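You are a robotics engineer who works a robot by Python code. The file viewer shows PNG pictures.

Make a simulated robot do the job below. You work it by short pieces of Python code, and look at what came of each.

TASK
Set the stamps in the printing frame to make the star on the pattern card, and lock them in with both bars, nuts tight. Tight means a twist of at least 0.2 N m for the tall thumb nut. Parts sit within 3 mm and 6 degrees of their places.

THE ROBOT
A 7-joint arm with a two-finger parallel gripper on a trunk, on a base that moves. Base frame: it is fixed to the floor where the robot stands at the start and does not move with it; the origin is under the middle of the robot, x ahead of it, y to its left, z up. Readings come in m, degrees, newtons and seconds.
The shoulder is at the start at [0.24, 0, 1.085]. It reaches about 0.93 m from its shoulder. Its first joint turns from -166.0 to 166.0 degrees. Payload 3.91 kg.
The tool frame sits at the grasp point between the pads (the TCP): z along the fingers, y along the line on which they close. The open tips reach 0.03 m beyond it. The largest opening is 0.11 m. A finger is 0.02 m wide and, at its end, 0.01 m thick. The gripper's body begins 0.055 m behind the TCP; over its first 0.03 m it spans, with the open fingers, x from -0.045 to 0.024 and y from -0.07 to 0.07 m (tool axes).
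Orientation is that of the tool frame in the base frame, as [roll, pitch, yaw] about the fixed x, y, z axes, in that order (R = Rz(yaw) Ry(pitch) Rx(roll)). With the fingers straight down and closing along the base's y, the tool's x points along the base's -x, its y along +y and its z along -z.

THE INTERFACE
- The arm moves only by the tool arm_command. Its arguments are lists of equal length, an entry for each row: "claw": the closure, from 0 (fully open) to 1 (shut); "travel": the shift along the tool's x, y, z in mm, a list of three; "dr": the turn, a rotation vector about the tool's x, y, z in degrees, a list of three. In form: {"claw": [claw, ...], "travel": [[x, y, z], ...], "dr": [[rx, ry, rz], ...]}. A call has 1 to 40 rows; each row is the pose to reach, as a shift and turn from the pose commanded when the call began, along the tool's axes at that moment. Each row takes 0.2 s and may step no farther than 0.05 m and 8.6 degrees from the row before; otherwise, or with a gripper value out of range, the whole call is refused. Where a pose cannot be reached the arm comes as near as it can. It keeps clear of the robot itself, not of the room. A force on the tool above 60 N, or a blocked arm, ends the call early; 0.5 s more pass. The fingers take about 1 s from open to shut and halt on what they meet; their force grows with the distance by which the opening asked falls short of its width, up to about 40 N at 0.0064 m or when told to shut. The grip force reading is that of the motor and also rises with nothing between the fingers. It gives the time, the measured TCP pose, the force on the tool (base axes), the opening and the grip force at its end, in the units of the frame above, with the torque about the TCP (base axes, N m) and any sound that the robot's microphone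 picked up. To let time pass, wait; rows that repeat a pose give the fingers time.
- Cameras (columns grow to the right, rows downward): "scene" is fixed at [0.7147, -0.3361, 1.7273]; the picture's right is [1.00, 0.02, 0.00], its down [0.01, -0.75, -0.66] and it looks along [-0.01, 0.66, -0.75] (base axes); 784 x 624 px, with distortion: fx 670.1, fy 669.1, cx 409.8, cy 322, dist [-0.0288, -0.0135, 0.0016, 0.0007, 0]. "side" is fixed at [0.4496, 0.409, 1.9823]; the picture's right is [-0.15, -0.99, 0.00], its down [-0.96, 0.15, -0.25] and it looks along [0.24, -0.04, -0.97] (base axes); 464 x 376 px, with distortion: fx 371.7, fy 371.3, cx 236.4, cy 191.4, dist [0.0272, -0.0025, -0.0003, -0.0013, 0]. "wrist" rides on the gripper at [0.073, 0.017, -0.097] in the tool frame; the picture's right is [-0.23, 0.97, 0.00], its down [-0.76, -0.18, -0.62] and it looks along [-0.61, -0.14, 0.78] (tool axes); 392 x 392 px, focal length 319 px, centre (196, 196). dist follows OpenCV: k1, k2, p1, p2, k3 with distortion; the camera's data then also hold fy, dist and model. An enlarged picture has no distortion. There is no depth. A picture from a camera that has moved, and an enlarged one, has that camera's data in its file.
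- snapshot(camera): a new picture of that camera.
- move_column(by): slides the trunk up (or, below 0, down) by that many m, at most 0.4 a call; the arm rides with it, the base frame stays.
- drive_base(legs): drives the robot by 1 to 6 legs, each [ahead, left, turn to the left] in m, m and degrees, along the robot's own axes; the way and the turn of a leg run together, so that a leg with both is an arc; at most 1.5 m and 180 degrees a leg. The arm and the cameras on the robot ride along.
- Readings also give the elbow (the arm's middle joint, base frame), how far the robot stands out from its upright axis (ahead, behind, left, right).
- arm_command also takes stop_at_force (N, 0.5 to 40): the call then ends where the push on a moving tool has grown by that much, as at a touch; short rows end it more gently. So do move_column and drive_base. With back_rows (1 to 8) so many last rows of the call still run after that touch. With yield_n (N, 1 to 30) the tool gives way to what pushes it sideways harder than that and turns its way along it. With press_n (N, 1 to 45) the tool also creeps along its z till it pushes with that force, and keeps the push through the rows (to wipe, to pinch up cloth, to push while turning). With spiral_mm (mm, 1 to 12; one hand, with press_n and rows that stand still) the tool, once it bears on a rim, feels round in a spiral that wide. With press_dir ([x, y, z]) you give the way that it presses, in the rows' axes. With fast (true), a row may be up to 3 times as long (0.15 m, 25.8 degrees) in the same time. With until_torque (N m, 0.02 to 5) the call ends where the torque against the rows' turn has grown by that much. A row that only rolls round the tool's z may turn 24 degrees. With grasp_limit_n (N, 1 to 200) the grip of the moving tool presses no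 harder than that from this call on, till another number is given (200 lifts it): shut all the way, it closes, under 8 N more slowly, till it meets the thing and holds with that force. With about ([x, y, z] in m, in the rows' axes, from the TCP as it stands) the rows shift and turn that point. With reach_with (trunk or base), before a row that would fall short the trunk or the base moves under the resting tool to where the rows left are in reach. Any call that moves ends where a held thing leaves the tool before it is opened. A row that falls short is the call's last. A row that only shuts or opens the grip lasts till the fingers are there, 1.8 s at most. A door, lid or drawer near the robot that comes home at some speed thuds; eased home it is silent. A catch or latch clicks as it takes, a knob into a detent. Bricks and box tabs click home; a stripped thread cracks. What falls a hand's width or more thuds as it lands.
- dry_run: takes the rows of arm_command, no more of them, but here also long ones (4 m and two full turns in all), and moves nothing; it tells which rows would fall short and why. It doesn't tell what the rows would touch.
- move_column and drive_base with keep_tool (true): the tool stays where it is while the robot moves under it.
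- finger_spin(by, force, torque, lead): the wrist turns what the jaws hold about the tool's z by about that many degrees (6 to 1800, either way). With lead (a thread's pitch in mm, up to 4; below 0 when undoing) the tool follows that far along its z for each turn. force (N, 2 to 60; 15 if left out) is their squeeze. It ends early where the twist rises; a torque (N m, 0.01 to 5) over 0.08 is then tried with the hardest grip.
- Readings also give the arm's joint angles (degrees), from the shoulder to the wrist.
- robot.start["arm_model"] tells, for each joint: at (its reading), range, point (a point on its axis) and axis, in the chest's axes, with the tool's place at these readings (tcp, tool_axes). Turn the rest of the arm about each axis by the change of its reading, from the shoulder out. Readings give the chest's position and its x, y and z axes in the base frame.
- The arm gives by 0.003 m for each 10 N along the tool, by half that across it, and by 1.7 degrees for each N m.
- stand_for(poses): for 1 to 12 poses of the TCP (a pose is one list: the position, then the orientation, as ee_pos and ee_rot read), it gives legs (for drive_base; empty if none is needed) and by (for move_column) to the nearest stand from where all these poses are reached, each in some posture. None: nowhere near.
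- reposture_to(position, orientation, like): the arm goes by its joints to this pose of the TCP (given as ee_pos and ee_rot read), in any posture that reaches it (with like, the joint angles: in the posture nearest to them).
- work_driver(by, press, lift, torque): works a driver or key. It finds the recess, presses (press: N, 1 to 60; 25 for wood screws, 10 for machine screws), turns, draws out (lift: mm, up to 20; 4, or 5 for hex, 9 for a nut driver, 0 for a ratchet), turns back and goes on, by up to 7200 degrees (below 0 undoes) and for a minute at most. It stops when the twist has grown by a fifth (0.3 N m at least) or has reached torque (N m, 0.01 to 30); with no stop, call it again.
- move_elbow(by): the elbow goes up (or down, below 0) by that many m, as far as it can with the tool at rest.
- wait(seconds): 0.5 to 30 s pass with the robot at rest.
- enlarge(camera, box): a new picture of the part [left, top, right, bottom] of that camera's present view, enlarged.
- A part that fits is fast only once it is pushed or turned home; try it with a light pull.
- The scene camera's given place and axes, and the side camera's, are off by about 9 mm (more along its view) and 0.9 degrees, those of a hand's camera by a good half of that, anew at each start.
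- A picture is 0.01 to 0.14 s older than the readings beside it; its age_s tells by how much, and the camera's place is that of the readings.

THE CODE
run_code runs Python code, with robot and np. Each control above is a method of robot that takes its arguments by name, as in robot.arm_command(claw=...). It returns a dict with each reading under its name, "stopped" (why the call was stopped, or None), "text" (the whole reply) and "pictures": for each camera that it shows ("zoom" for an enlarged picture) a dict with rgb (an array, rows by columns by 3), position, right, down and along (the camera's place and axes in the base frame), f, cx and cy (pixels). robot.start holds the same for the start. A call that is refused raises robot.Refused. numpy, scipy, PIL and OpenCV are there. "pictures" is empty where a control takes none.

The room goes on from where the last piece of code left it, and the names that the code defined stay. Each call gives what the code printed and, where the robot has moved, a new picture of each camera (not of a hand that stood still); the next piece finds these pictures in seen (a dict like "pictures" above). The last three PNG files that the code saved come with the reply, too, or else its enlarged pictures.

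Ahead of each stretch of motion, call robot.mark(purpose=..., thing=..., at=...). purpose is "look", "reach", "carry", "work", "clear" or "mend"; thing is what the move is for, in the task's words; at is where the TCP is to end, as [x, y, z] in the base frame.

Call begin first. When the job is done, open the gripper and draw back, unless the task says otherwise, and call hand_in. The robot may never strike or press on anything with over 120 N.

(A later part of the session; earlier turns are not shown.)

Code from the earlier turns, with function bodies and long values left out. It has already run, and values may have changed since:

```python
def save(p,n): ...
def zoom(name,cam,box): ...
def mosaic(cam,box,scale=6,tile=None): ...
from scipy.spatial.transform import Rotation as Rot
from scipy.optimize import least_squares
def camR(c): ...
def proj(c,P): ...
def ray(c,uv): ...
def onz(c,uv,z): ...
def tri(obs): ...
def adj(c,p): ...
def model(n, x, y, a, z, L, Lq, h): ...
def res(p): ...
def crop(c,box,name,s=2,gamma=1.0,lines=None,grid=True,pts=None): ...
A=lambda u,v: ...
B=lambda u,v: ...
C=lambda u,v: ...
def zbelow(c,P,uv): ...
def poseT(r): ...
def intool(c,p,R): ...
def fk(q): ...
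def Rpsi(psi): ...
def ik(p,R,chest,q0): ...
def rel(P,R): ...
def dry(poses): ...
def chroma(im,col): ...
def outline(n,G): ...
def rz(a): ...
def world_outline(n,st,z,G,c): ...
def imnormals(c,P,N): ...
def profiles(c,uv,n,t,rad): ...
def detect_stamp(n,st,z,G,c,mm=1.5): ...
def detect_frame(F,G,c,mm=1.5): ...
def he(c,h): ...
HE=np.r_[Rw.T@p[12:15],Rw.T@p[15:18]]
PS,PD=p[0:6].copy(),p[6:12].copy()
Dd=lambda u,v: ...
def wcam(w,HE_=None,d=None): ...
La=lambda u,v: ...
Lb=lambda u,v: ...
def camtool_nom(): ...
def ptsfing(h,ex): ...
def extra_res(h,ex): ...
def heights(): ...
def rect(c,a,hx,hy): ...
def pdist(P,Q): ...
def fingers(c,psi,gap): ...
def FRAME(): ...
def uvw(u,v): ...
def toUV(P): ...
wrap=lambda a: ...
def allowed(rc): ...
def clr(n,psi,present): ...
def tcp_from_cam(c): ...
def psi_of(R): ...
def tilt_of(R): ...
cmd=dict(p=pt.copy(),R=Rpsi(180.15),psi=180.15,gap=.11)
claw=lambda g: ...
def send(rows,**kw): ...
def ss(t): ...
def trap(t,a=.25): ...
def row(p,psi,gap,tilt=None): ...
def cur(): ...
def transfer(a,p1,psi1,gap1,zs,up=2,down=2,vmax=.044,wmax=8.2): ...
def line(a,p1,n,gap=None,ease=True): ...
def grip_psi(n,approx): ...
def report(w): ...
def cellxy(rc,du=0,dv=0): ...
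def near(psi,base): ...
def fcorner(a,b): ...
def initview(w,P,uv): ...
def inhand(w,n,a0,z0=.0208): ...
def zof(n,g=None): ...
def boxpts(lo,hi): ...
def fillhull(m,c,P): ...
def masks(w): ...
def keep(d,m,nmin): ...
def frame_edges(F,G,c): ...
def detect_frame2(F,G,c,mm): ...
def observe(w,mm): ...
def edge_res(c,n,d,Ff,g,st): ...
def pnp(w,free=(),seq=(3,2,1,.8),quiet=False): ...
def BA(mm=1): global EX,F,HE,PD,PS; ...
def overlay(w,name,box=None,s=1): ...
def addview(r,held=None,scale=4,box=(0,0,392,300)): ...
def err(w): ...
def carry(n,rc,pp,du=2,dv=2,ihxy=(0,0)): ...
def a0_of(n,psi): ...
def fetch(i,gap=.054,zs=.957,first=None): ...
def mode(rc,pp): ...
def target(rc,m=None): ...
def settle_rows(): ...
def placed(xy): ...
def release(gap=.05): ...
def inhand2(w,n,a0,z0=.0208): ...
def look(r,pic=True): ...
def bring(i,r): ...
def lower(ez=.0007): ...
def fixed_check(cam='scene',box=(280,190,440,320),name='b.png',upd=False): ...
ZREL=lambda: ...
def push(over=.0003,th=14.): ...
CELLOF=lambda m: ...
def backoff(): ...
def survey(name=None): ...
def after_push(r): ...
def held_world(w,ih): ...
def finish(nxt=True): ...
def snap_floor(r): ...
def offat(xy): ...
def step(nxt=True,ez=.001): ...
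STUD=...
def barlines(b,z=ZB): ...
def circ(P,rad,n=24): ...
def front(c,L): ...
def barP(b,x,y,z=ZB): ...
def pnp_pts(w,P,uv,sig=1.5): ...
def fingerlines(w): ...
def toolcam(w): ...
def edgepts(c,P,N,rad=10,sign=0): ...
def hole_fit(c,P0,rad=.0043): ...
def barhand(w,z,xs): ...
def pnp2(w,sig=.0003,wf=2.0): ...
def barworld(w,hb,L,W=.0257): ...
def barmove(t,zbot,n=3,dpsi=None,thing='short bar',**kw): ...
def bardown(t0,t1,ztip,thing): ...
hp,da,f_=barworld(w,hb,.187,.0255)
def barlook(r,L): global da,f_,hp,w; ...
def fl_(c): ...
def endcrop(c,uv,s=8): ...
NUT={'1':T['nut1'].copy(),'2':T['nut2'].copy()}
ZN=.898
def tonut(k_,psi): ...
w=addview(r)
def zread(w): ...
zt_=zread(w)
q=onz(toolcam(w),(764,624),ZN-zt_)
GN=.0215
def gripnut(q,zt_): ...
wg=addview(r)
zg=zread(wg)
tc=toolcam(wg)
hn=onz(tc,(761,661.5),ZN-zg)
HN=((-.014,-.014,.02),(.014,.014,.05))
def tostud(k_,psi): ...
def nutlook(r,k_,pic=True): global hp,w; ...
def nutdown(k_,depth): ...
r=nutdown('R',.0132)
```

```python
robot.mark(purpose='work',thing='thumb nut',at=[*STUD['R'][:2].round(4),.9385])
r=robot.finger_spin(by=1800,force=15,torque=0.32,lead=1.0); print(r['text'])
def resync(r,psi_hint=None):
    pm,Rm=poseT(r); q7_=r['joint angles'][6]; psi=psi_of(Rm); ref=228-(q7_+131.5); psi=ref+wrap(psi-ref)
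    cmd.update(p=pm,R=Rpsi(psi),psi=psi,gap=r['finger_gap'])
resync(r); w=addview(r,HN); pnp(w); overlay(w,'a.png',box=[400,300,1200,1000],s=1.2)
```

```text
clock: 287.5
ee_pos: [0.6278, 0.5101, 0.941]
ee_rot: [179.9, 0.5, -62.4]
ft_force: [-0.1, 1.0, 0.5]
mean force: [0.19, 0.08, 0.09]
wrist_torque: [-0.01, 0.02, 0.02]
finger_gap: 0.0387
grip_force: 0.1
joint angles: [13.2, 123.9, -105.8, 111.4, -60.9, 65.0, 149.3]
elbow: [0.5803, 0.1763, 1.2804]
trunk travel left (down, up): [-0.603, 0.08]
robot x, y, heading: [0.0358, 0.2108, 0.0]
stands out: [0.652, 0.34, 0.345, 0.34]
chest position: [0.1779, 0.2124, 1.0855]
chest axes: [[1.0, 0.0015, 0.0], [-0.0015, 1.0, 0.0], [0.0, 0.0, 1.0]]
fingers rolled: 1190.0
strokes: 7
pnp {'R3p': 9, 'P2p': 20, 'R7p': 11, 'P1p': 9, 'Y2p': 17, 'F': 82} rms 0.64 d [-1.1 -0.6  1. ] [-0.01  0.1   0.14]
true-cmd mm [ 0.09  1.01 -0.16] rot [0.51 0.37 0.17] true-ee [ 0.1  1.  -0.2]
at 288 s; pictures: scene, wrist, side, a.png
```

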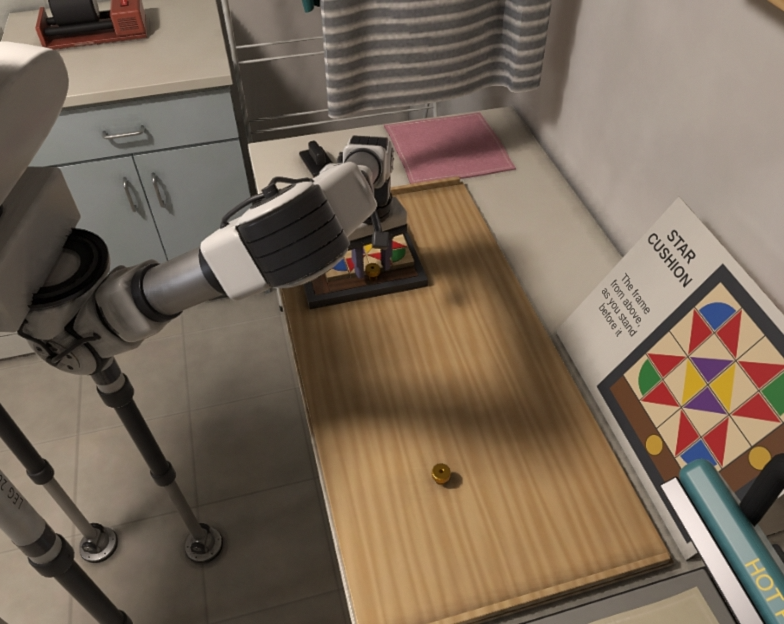

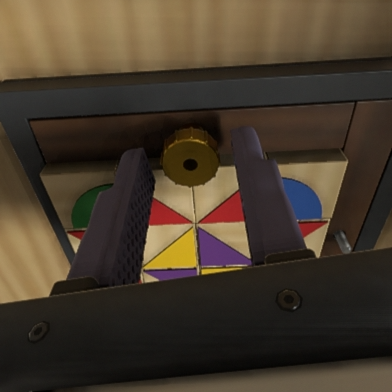

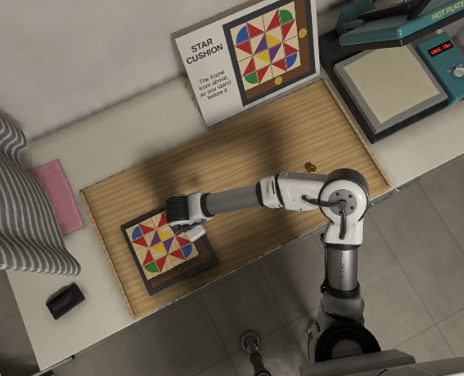

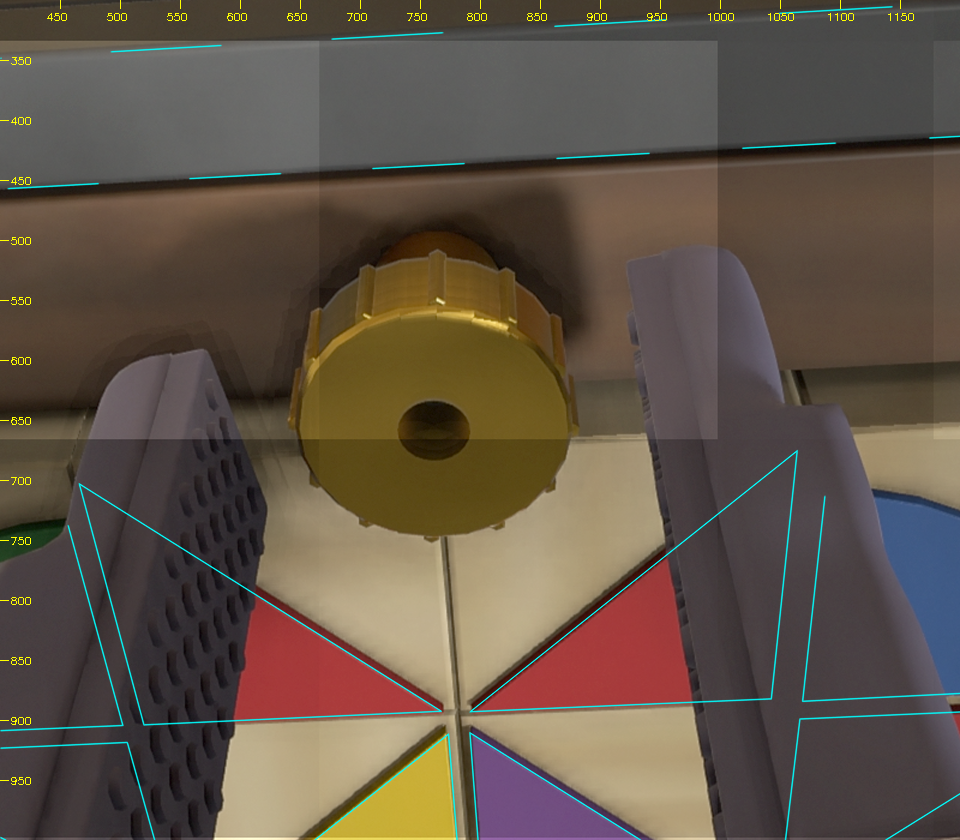

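```python
print({k_:v for k_,v in r.items() if k_ not in('text','pictures')})
def nutz(c,uv,k_):
    s=least_squares(lambda z:proj(c,np.r_[STUD[k_][:2],z[0]])-uv,[.917]); print('nut top z',s.x.round(4),'res',s.fun.round(1),'above seated mm',((s.x[0]-.8898-.0263)*1000).round(2))
nutz(wcam(w),(762,658.5),'R')
m=mosaic('scene',[355,250,395,295]); cm=adj(m,PS); crop(cm,[40,50,180,220],'a.png',5,.5,lines=circ(np.r_[STUD['R'][:2],.8898],.007)+circ(np.r_[STUD['R'][:2],.9161],.0035));
```

```text
{'stopped': None, 'clock': 287.5, 'ee_pos': [0.6278, 0.5101, 0.941], 'ee_rot': [179.9, 0.5, -62.4], 'ft_force': [-0.1, 1.0, 0.5], 'mean force': [0.19, 0.08, 0.09], 'wrist_torque': [-0.01, 0.02, 0.02], 'finger_gap': 0.0387, 'grip_force': 0.1, 'joint angles': [13.2, 123.9, -105.8, 111.4, -60.9, 65.0, 149.3], 'elbow': [0.5803, 0.1763, 1.2804], 'trunk travel left (down, up)': [-0.603, 0.08], 'robot x, y, heading': [0.0358, 0.2108, 0.0], 'stands out': [0.652, 0.34, 0.345, 0.34], 'chest position': [0.1779, 0.2124, 1.0855], 'chest axes': [[1.0, 0.0015, 0.0], [-0.0015, 1.0, 0.0], [0.0, 0.0, 1.0]], 'fingers rolled': 1190.0, 'strokes': 7}
nut top z [0.9177] res [0.5 0. ] above seated mm 1.61
at 288 s; pictures: a.png
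```

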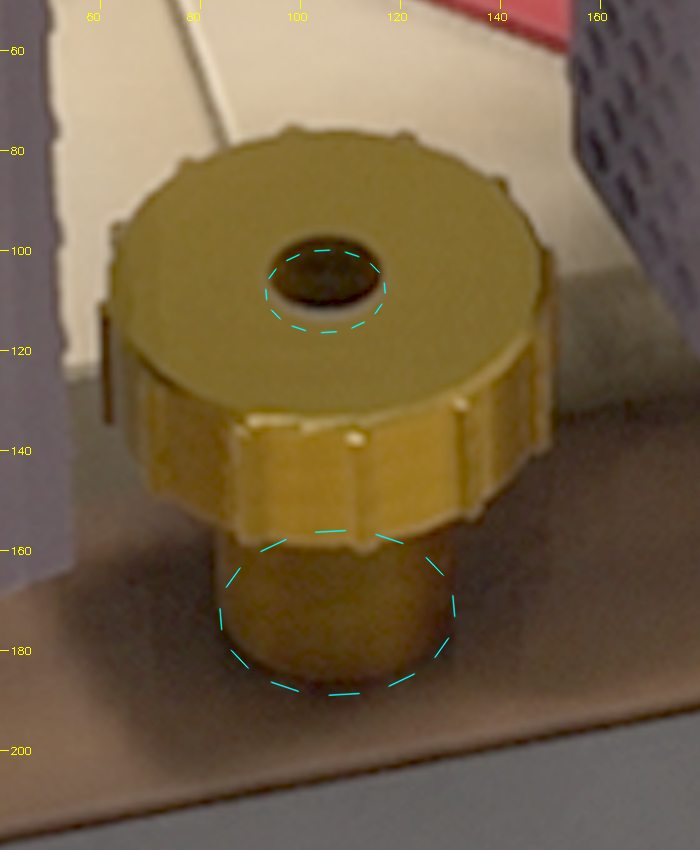

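```python
robot.mark(purpose='work',thing='thumb nut',at=[*STUD['R'][:2].round(4),.9393])
r=robot.finger_spin(by=1080,force=15,torque=0.32,lead=1.0); print(r['text'])
resync(r); w=addview(r,HN); pnp(w); overlay(w,'a.png',box=[400,300,1200,1000],s=1)
```

```text
clock: 330.8
ee_pos: [0.6283, 0.5114, 0.9396]
ee_rot: [-179.7, -0.4, 26.1]
ft_force: [-0.5, 0.3, -0.3]
mean force: [-0.15, 0.36, 0.05]
wrist_torque: [-0.01, -0.01, 0.02]
finger_gap: 0.0393
grip_force: 0.0
joint angles: [15.6, 113.6, -97.4, 111.6, -70.4, 74.7, 65.8]
elbow: [0.6076, 0.1551, 1.2268]
trunk travel left (down, up): [-0.602, 0.081]
robot x, y, heading: [0.0358, 0.2108, 0.0]
stands out: [0.689, 0.34, 0.358, 0.34]
chest position: [0.1779, 0.2124, 1.0855]
chest axes: [[1.0, 0.0015, 0.0], [-0.0015, 1.0, 0.0], [0.0, 0.0, 1.0]]
fingers rolled: 269.0
strokes: 5
stopped: the twist at the wrist rose to the torque asked for
pnp {'R8p': 12, 'R3p': 24, 'P2p': 24, 'G2p': 19, 'R5p': 9, 'Y2p': 9, 'Y1p': 10, 'F': 45} rms 0.87 d [-0.4 -1.   0.5] [0.04 0.18 0.05]
true-cmd mm [ 0.23 -0.21  0.22] rot [ 0.52 -0.09  0.22] true-ee [ 0.2 -0.2  0.2]
at 331 s; pictures: scene, wrist, side, a.png
```

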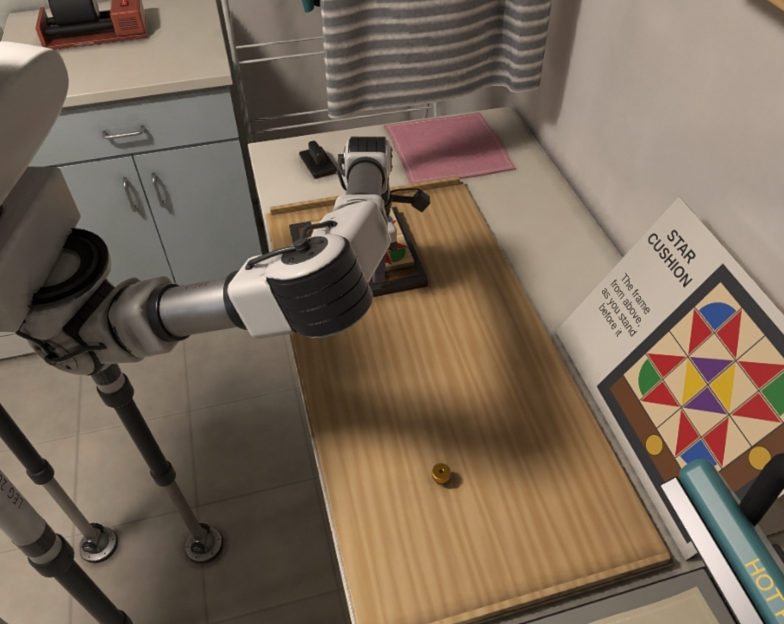

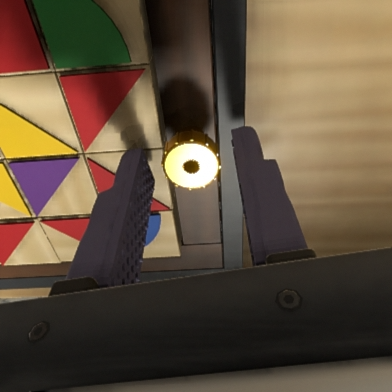

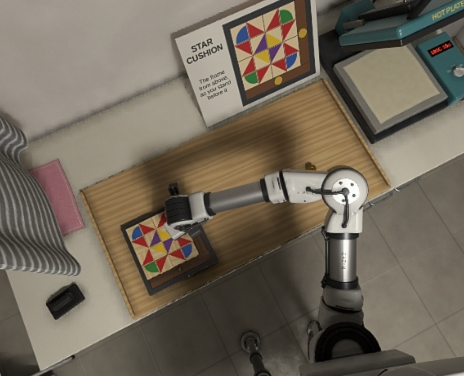

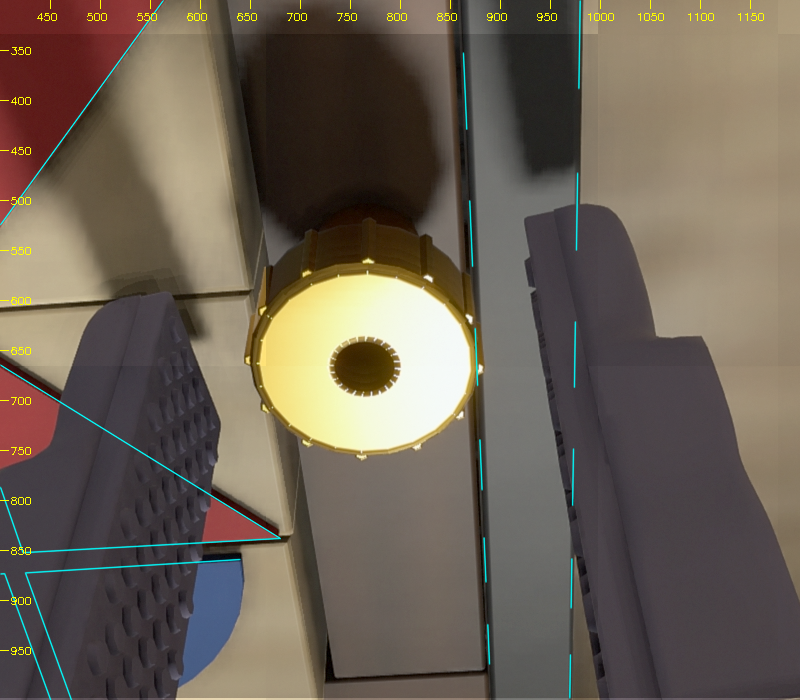

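```python
nutz(wcam(w),(765,666),'R')
def tonut(k_,psi):
    H=np.r_[NUT[k_][:2],ZN+.03+.002]-[.0002,.0003,0]
    rows=transfer(cur(),H+[0,0,.003],psi,.042,.972,up=2,down=1)+[row(H,psi,.042)]
    robot.mark(purpose='reach',thing='thumb nut',at=[*NUT[k_][:2].round(4),ZN+.02]); return send(rows)
r=tonut('2',115)
w=addview(r); zt_=zread(w); tc=toolcam(w); crop(tc,[550,420,1000,870],'a.png',2,.6,lines=circ(np.r_[0,0,ZN-zt_],.0035))
m=mosaic('scene',[355,250,395,295]); cm=adj(m,PS); crop(cm,[40,50,180,220],'b.png',4,.5,lines=circ(np.r_[STUD['R'][:2],.8898],.007)+circ(np.r_[STUD['R'][:2],.9161],.0035));
```

```text
nut top z [0.9167] res [-1.9 -0.1] above seated mm 0.63
t 334.9 stopped None meas-cmd [ 2.3  0.1 -1.1] rot [ 0.5 -0.1  0.1] F [0.1, 0.1, -0.1] gap 0.0415 0.0 q [64.1, 93.7, -85.9, 106.8, -85.0, 92.5, -72.2] el [0.4655, -0.0934, 1.1121]
  >> ["joints allow a turn about the tool's z of: [250.0, -100.0]"]
at 335 s; pictures: scene, wrist, side, a.png, b.png
```

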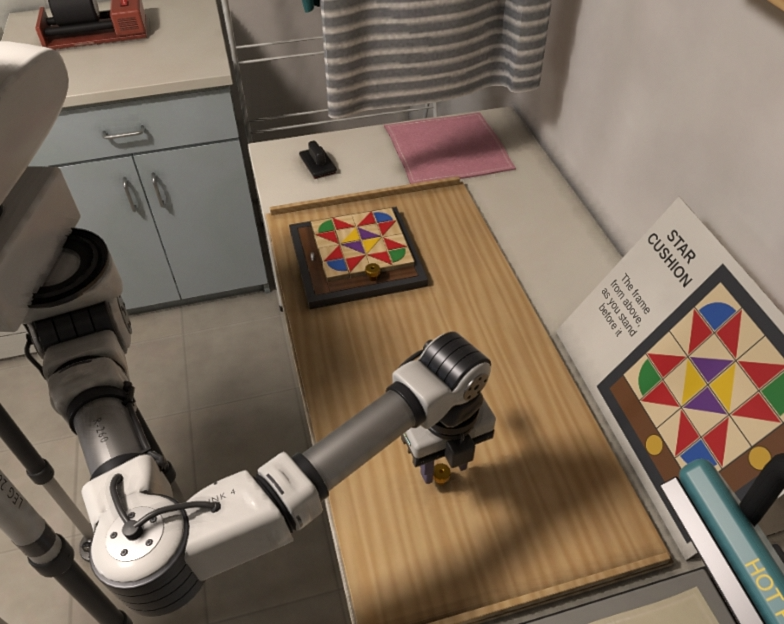

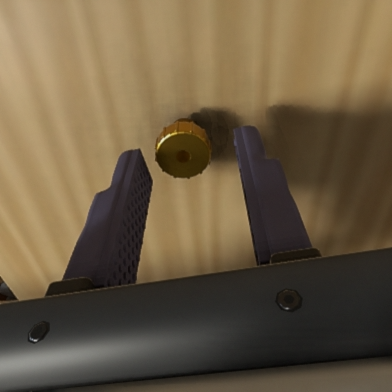

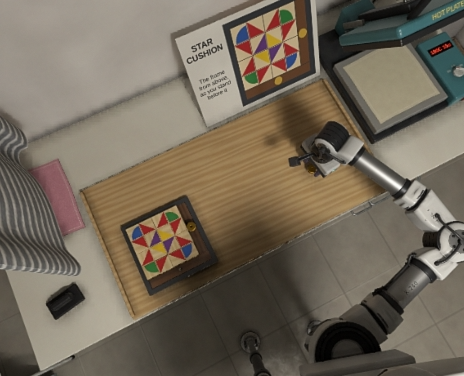

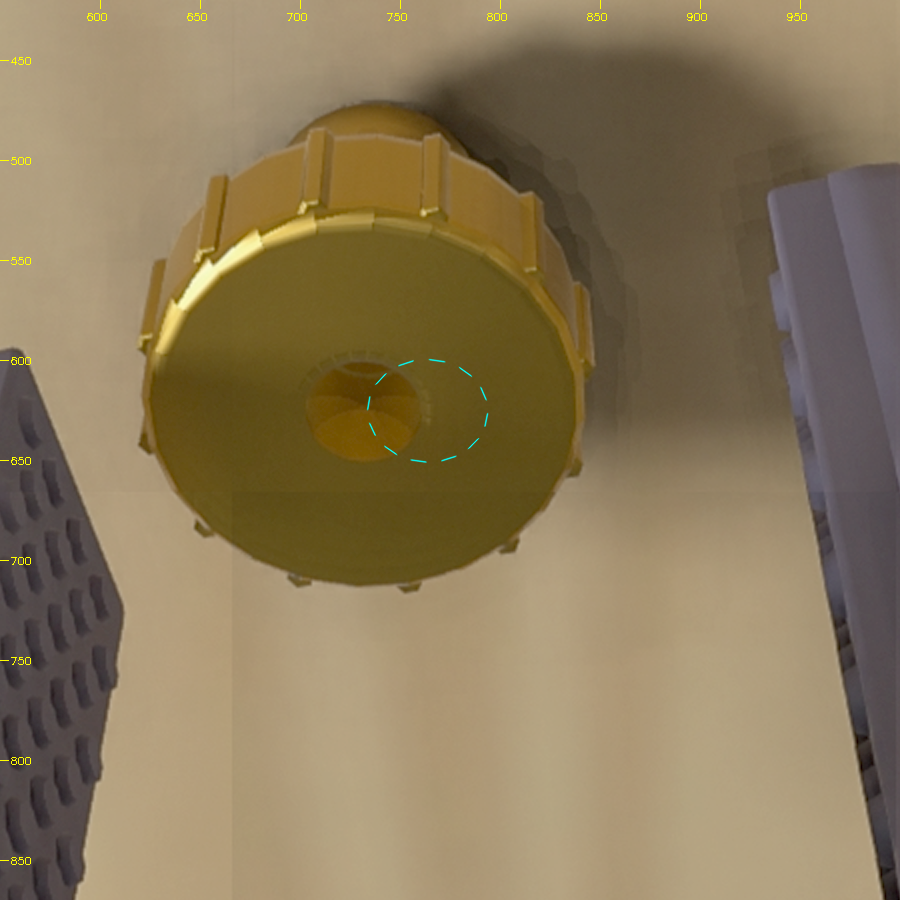

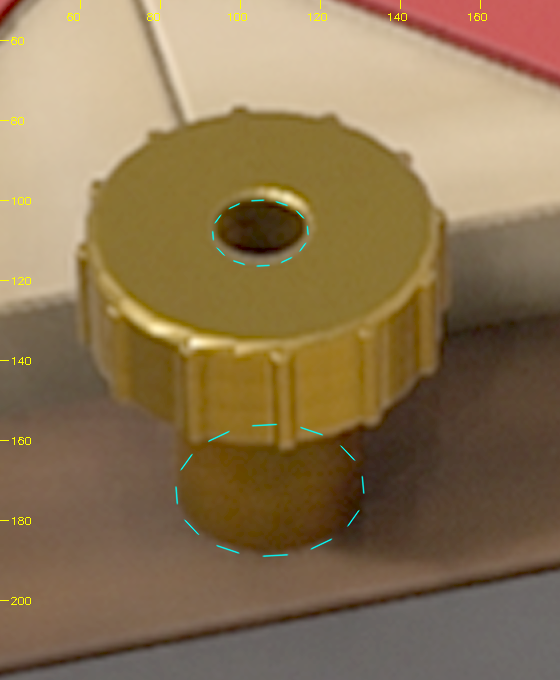

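```python
q=onz(tc,(732.5,624.5),ZN-zt_); print(zt_,q*1000)
cmd['R']=Rot.from_rotvec(np.radians([.4,-.1,0])).as_matrix()@cmd['R']
r=gripnut(q,zt_+.001)
wg=addview(r); zg=zread(wg); print(zg,(zg-ZN)*1000); tc=toolcam(wg)
crop(tc,[550,450,1000,900],'a.png',2,.6,lines=circ(np.r_[0,0,ZN-zg],.013)+circ(np.r_[0,0,ZN-zg],.0035)+circ(np.r_[0,0,ZN-zg-.0263],.007));
```

```text
0.9283672858956642 [  0.9167   3.4775 -30.3673]
t 336.7 stopped None meas-cmd [ 1.7  0.5 -2.5] rot [ 0.  -0.1  0.2] F [0.6, -0.1, 0.6] gap 0.0251 23.4 q [64.4, 92.2, -86.6, 107.8, -86.9, 92.6, -71.6] el [0.4669, -0.0966, 1.1051]
  >> ["joints allow a turn about the tool's z of: [240.0, -100.0]"]
0.9174259912211463 19.425991221146298
at 337 s; pictures: scene, wrist, side, a.png
```

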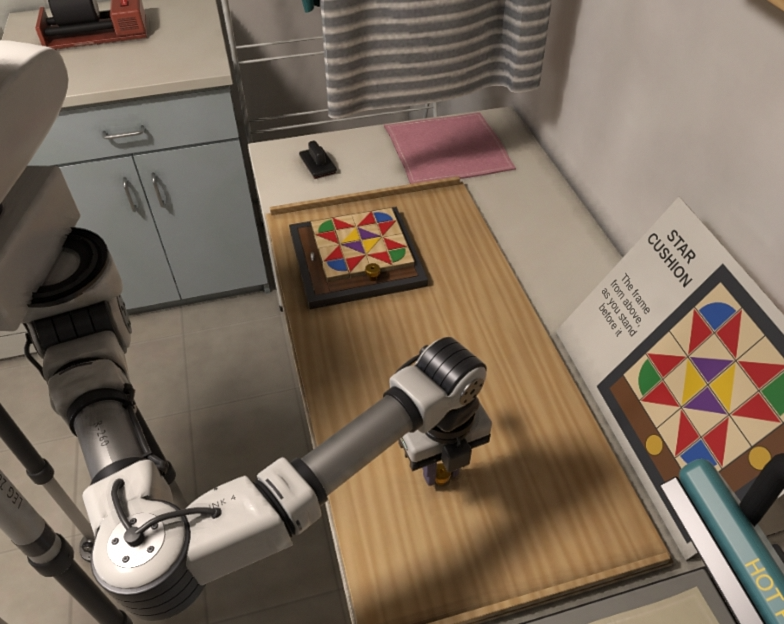

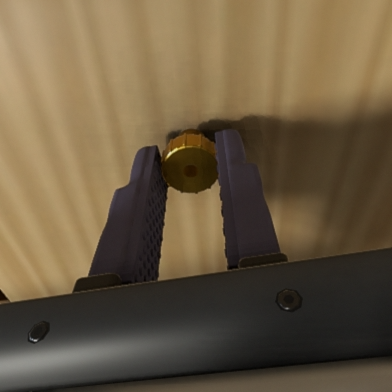

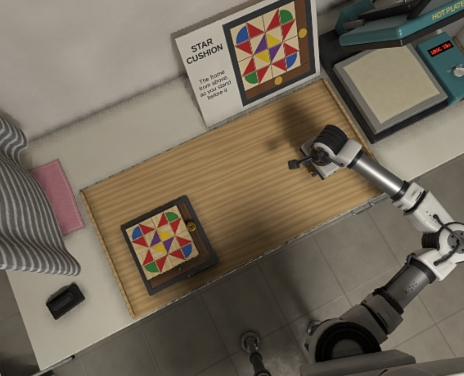

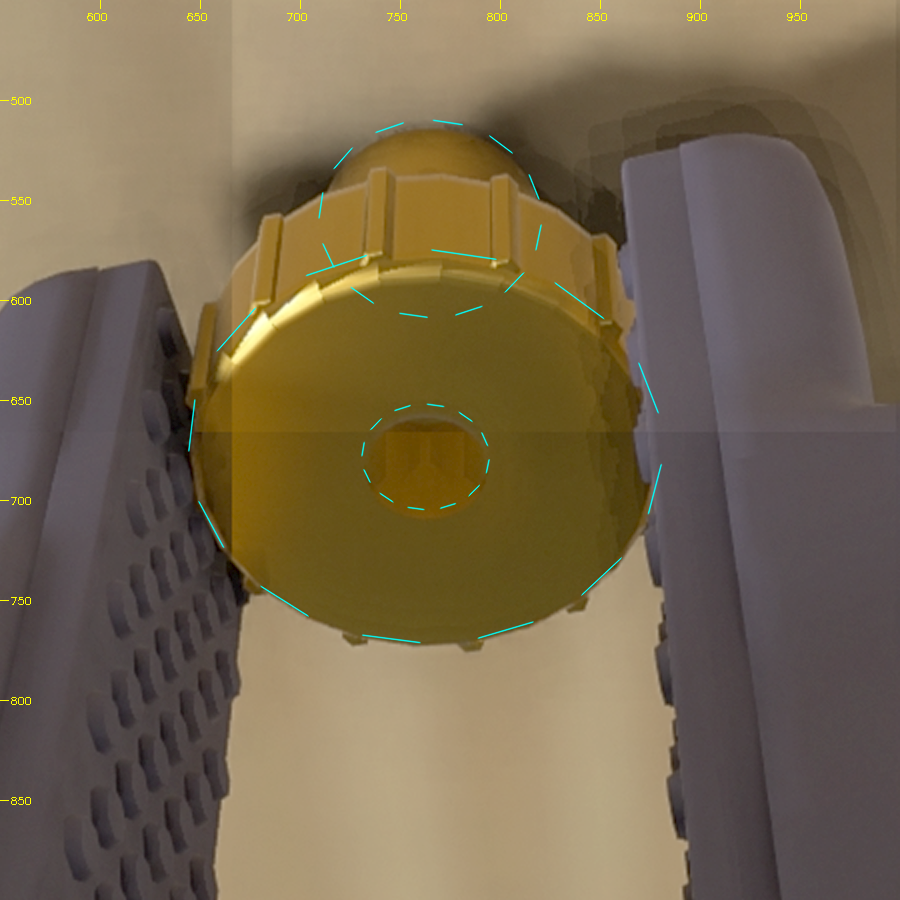

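```python
hn=onz(tc,(763,684),ZN-zg); print(hn*1000)
cmd['p']=cmd['p']+[.0015,.0002,-.002]
r=tostud('N',200); nutlook(r,'N')
```

```text
[ -0.7496   0.0993 -19.426 ]
t 340.9 stopped None meas-cmd [-1.3 -1.9 -0.2] rot [-0.2 -0.2  0.4] F [1.0, 0.4, -0.7] gap 0.0251 23.2 q [4.8, 98.1, -83.6, 119.7, -79.9, 91.5, -84.7] el [0.6343, 0.2131, 1.1403]
  >> ["joints allow a turn about the tool's z of: [260.0, -90.0]"]
pnp2 rms 0.96 {'R8p': [60.6, 141.7], 'P2p': [100.7, 100.4], 'G1p': [20.6, 140.4], 'R6p': [100.4, 140.8], 'R2p': [20.6, 100.6]}
true-cmd mm [-2.74 -1.57 -0.08] rot [-0.05  0.08  0.4 ] true-ee [-1.5  0.4  0.1]
nut bottom uv [ 95.49 177.84] z 0.9061 stud [ 94.2 175. ] tcp [0.5106 0.5569 0.9518]
at 341 s; pictures: scene, wrist, side, a.png
```

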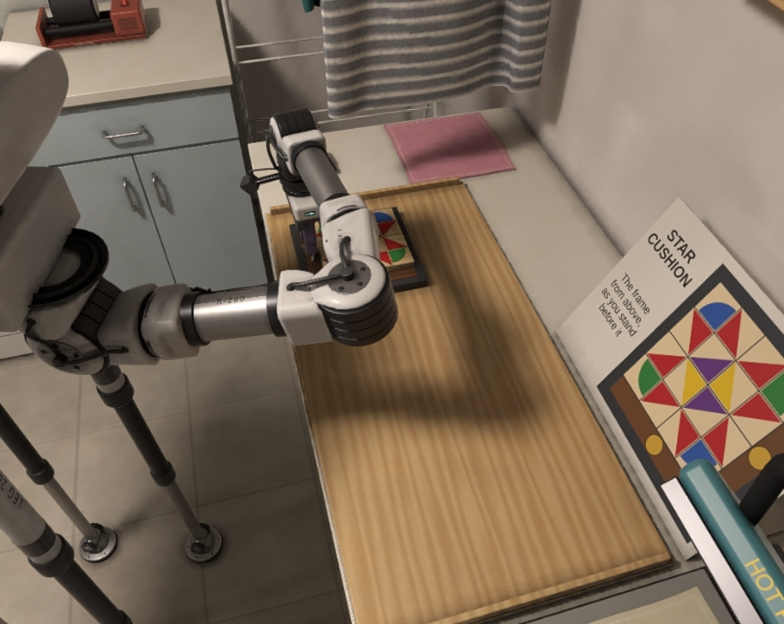

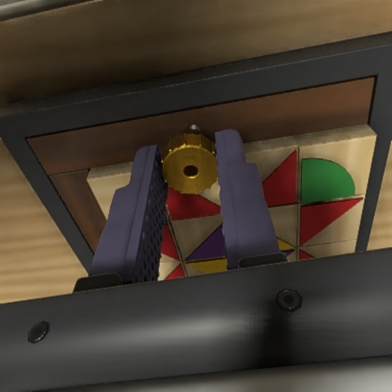

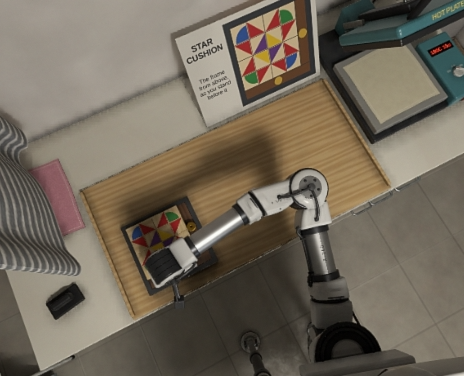

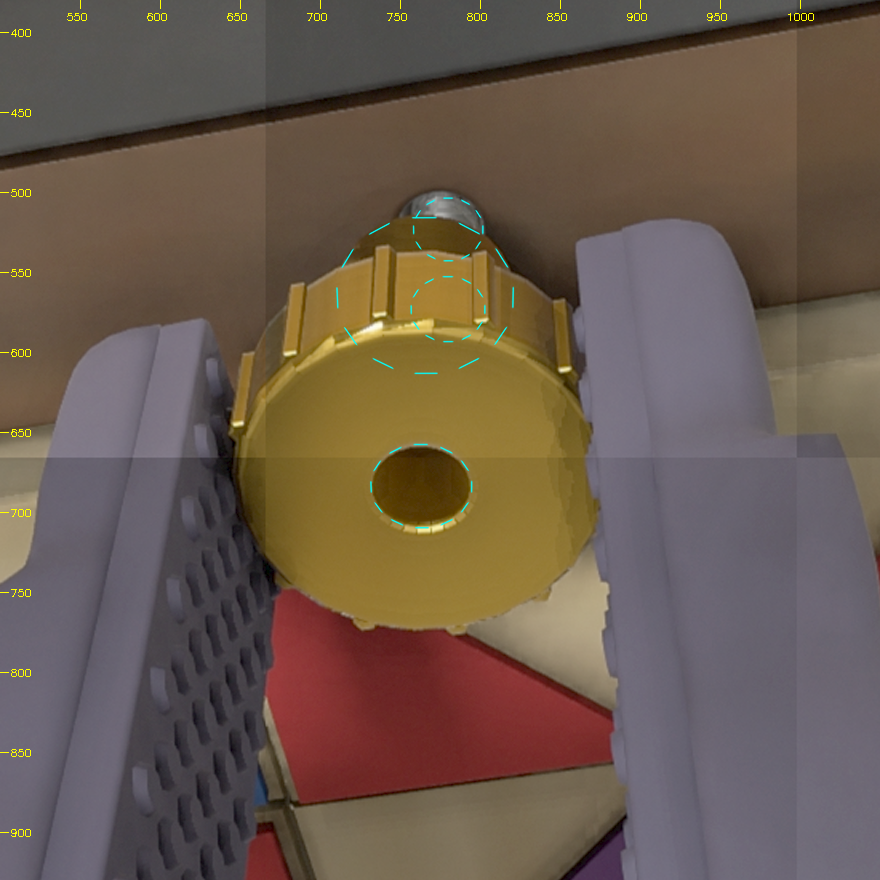

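```python
a=cur(); P=a[0]+np.r_[(STUD['N'][:2]-hp[:2])*.9,-.0006]
robot.mark(purpose='carry',thing='thumb nut',at=P.round(4).tolist())
r=send(line(a,P,2)); nutlook(r,'N')
if np.linalg.norm(hp[:2]-STUD['N'][:2])<.0012:
    r=nutdown('N',.0125); nutlook(r,'N')
```

```text
t 341.6 stopped None meas-cmd [-1.4 -1.6 -0.4] rot [-0.2 -0.1  0.4] F [0.2, -0.2, -1.0] gap 0.0251 22.7 q [4.7, 98.1, -83.8, 119.2, -79.9, 91.6, -85.2] el [0.6335, 0.2191, 1.1419]
  >> ["joints allow a turn about the tool's z of: [260.0, -80.0]"]
pnp2 rms 0.94 {'R8p': [60.5, 141.7], 'P2p': [100.6, 100.4], 'G1p': [20.5, 140.5], 'R6p': [100.4, 140.8], 'R2p': [20.5, 100.6]}
true-cmd mm [-2.15 -2.29  0.27] rot [-0.11  0.07  0.38] true-ee [-0.7 -0.7  0.7]
nut bottom uv [ 95.24 174.96] z 0.9059 stud [ 94.2 175. ] tcp [0.5133 0.558  0.9516]
t 343.0 stopped stopped in row 5: the force on the tool changed by as much as was asked; the commanded pose now lies on the row's line, as far along as the tool got meas-cmd [-1.1 -2.4 11.2] rot [-0.2 -0.2  0.4] F [0.0, -1.0, -1.3] gap 0.0251 23.4 q [4.5, 97.9, -84.2, 119.1, -80.3, 91.3, -85.1] el [0.6348, 0.2193, 1.1376]
  >> ["joints allow a turn about the tool's z of: [260.0, -80.0]", "stopped in row 5: the force on the tool changed by as much as was asked; the commanded pose now lies on the row's line, as far along as the tool got"]
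pnp2 rms 0.96 {'R8p': [60.6, 141.7], 'P2p': [100.7, 100.4], 'G1p': [20.5, 140.4], 'R6p': [100.4, 140.8], 'R2p': [20.6, 100.5]}
true-cmd mm [-1.87 -1.86 11.43] rot [-0.12  0.02  0.37] true-ee [-0.8  0.6  0.2]
nut bottom uv [ 93.9  174.57] z 0.9022 stud [ 94.2 175. ] tcp [0.5132 0.5595 0.9479]
at 343 s; pictures: scene, wrist, side, a.png
```

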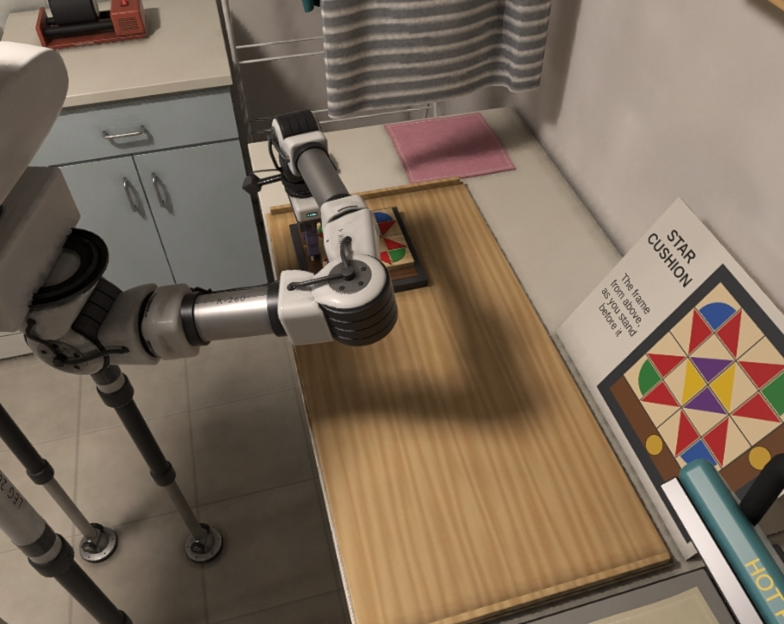

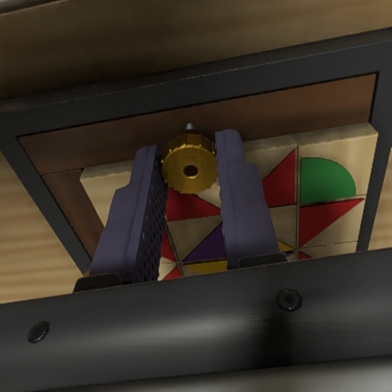

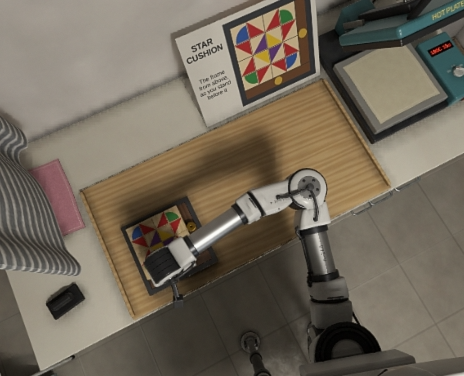

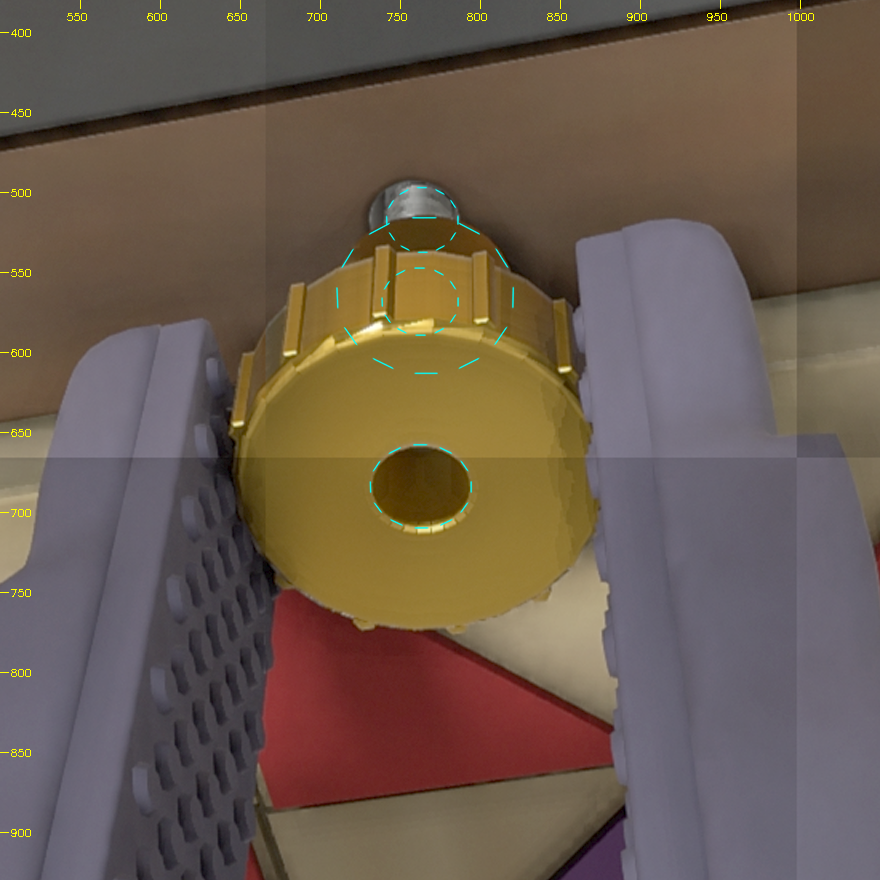

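```python
cmd['p']=cmd['p']+[0,0,.0112]
a=cur(); P=a[0]+np.r_[STUD['N'][:2]-hp[:2],0]; dz=hp[2]-(.9035-.0115); n=7
rows=[row(P-[0,0,dz*i/n],a[3],GN) for i in range(1,n+1)]
robot.mark(purpose='carry',thing='thumb nut',at=rows[-1][0].round(4).tolist())
r=send(rows,stop_at_force=5); nutlook(r,'N')
```

```text
t 345.1 stopped stopped in row 7: the force on the tool changed by as much as was asked; the commanded pose now lies on the row's line, as far along as the tool got meas-cmd [-1.1 -2.4  3.1] rot [-0.2 -0.2  0.4] F [0.4, -0.7, 0.8] gap 0.0251 23.3 q [4.6, 97.4, -85.1, 119.5, -81.2, 90.7, -85.0] el [0.6341, 0.2191, 1.1364]
  >> ["joints allow a turn about the tool's z of: [260.0, -80.0]", "stopped in row 7: the force on the tool changed by as much as was asked; the commanded pose now lies on the row's line, as far along as the tool got"]
pnp2 rms 0.95 {'R8p': [60.5, 141.7], 'P2p': [100.7, 100.4], 'G1p': [20.5, 140.3], 'R6p': [100.3, 140.7], 'R2p': [20.6, 100.6]}
true-cmd mm [-1.56 -2.15  2.93] rot [-0.1   0.11  0.42] true-ee [-0.5  0.2 -0.2]
nut bottom uv [ 94.54 174.85] z 0.8947 stud [ 94.2 175. ] tcp [0.5132 0.5587 0.9404]
at 345 s; pictures: scene, wrist, side, a.png
```

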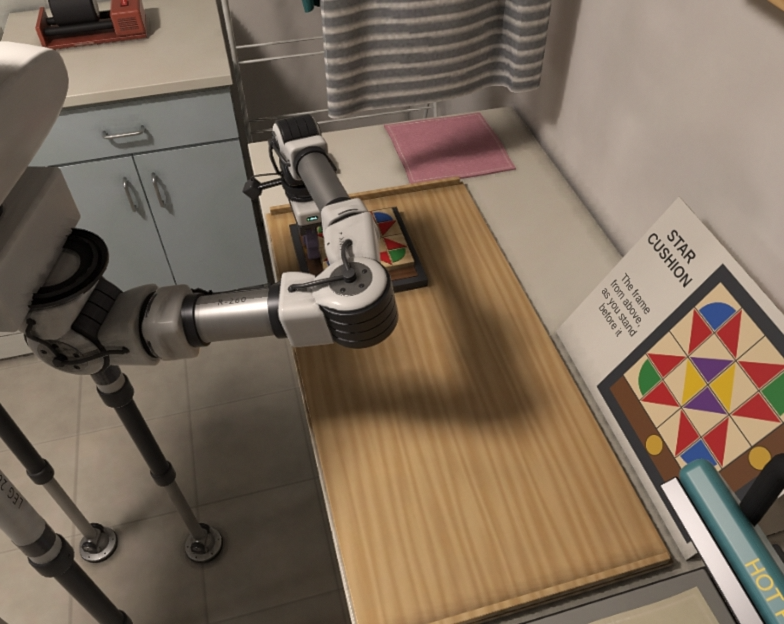

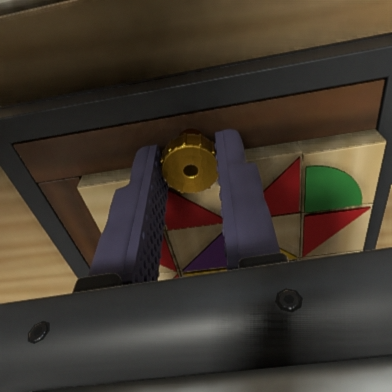

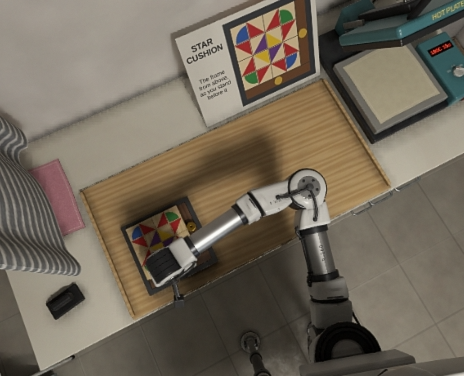

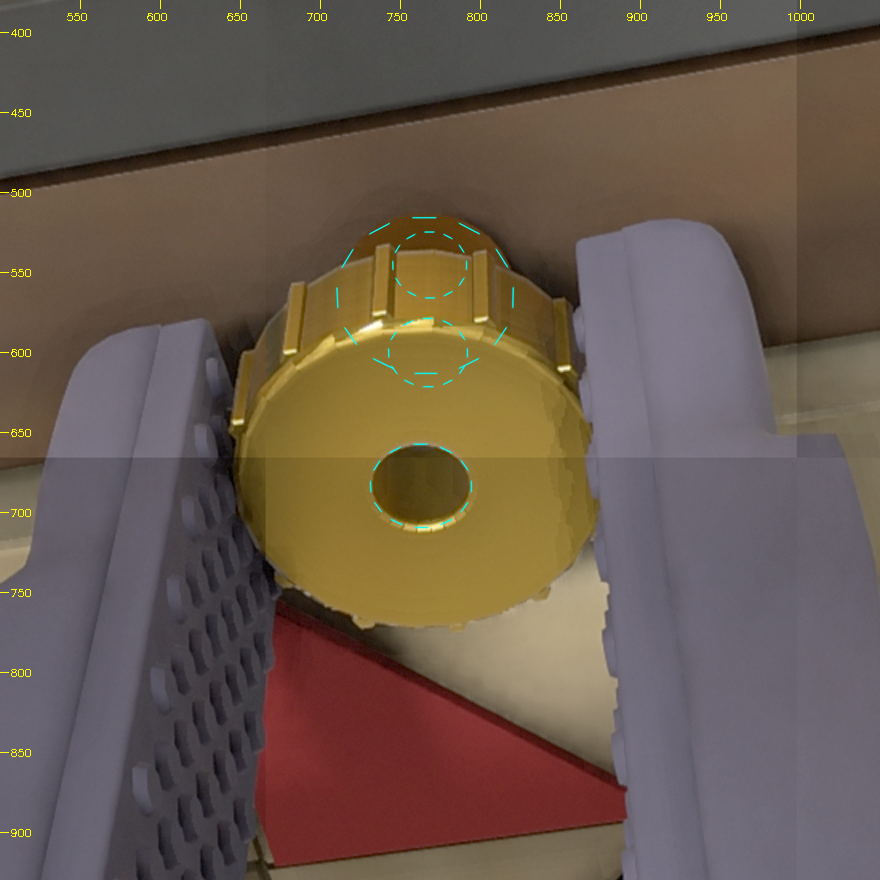

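```python
robot.mark(purpose='work',thing='thumb nut',at=[*STUD['N'][:2].round(4),.936])
r=robot.finger_spin(by=1800,force=15,torque=0.32,lead=1.0); print(r['text'])
resync(r); w=addview(r,HN); pnp(w); overlay(w,'a.png',box=[400,300,1200,1000],s=1)
```

```text
clock: 410.7
ee_pos: [0.5143, 0.5583, 0.937]
ee_rot: [179.9, 0.8, -40.5]
ft_force: [-0.9, -0.1, 0.0]
mean force: [0.3, 0.23, 0.11]
wrist_torque: [0.03, -0.02, 0.01]
finger_gap: 0.0394
grip_force: 0.0
joint angles: [3.2, 123.6, -102.0, 119.5, -63.4, 64.5, 147.1]
elbow: [0.5819, 0.2296, 1.2804]
trunk travel left (down, up): [-0.602, 0.081]
robot x, y, heading: [0.0358, 0.2108, 0.0]
stands out: [0.619, 0.34, 0.404, 0.34]
chest position: [0.1772, 0.2117, 1.0872]
chest axes: [[1.0, 0.0015, 0.0], [-0.0015, 1.0, 0.0], [0.0, 0.0, 1.0]]
fingers rolled: 1140.0
strokes: 7
pnp {'R8p': 10, 'P2p': 12, 'R6p': 24, 'R7p': 9, 'R2p': 21, 'B1p': 19, 'Y1p': 14, 'F': 32} rms 0.89 d [-2.6 -1.1  0. ] [ 0.01 -0.02  0.06]
true-cmd mm [-0.61  0.63  0.49] rot [0.37 0.48 0.14] true-ee [-0.6  0.6  0.5]
at 411 s; pictures: scene, wrist, side, a.png
```

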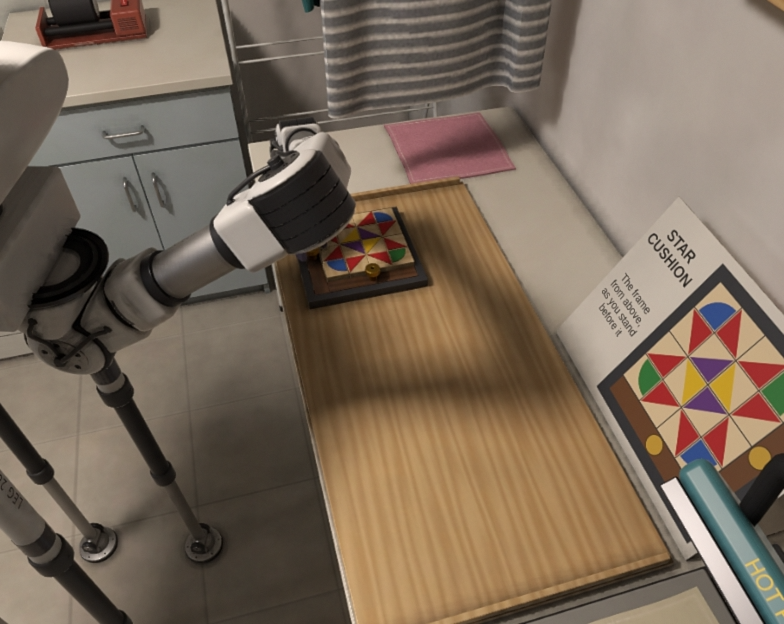

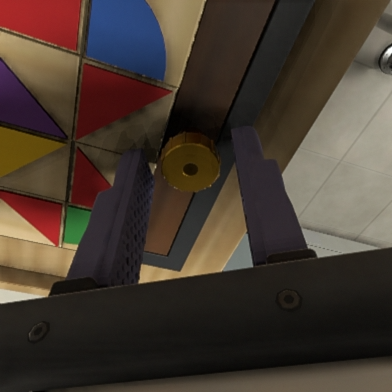

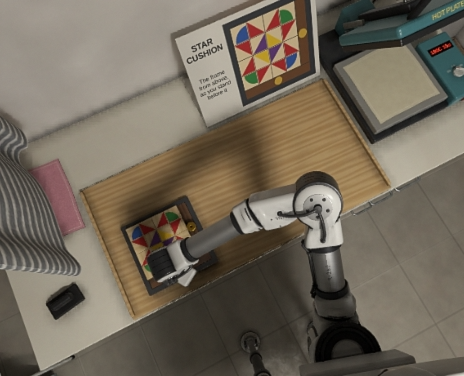

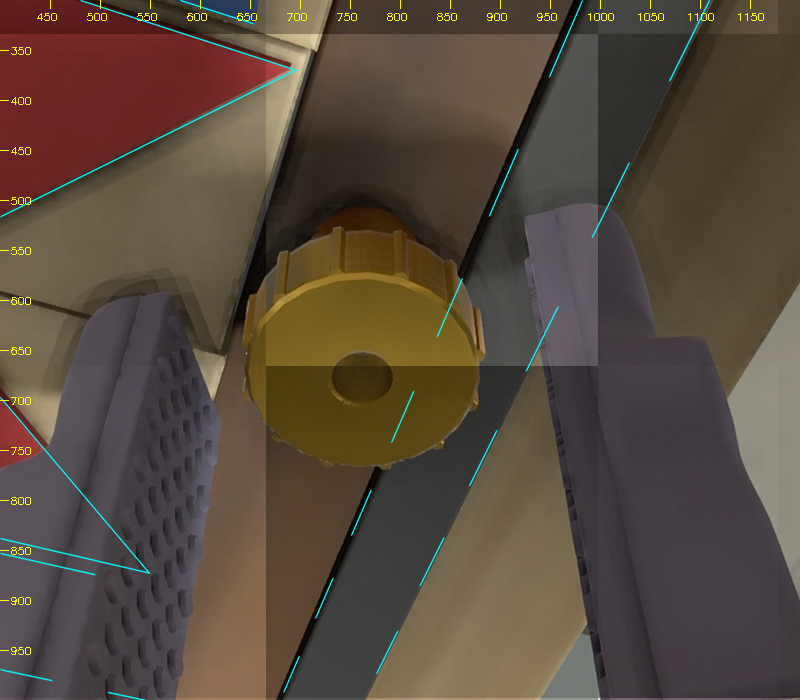

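```python
nutz(wcam(w),(762,679),'N')
robot.mark(purpose='work',thing='thumb nut',at=[*STUD['N'][:2].round(4),.936])
r=robot.finger_spin(by=1080,force=15,torque=0.32,lead=1.0); print(r['text'])
resync(r); w=addview(r,HN); pnp(w); overlay(w,'a.png',box=[400,300,1200,1000],s=1)
```

```text
nut top z [0.9182] res [-0.5 -0. ] above seated mm 2.09
clock: 456.8
ee_pos: [0.5138, 0.5598, 0.9361]
ee_rot: [-180.0, -1.1, 129.1]
ft_force: [-0.7, -0.2, 0.0]
mean force: [-0.02, -0.08, 0.05]
wrist_torque: [-0.05, 0.0, 0.01]
finger_gap: 0.0396
grip_force: 0.1
joint angles: [5.6, 105.0, -90.2, 119.7, -76.6, 81.4, -15.8]
elbow: [0.6253, 0.2148, 1.18]
trunk travel left (down, up): [-0.602, 0.08]
robot x, y, heading: [0.0358, 0.2108, 0.0]
stands out: [0.661, 0.34, 0.439, 0.34]
chest position: [0.1772, 0.2117, 1.0872]
chest axes: [[1.0, 0.0015, 0.0], [-0.0015, 1.0, 0.0], [0.0, 0.0, 1.0]]
fingers rolled: 364.0
strokes: 5
stopped: the twist at the wrist rose to the torque asked for
pnp {'R8p': 24, 'R3p': 8, 'P2p': 24, 'G1p': 14, 'B1p': 10, 'Y1p': 13, 'F': 23} rms 0.83 d [ 1.4 -0.9  0.3] [-0.   -0.03  0.05]
true-cmd mm [-0.14 -0.52 -0.04] rot [0.76 0.88 0.12] true-ee [-0.1 -0.5 -0. ]
at 457 s; pictures: scene, wrist, side, a.png
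```

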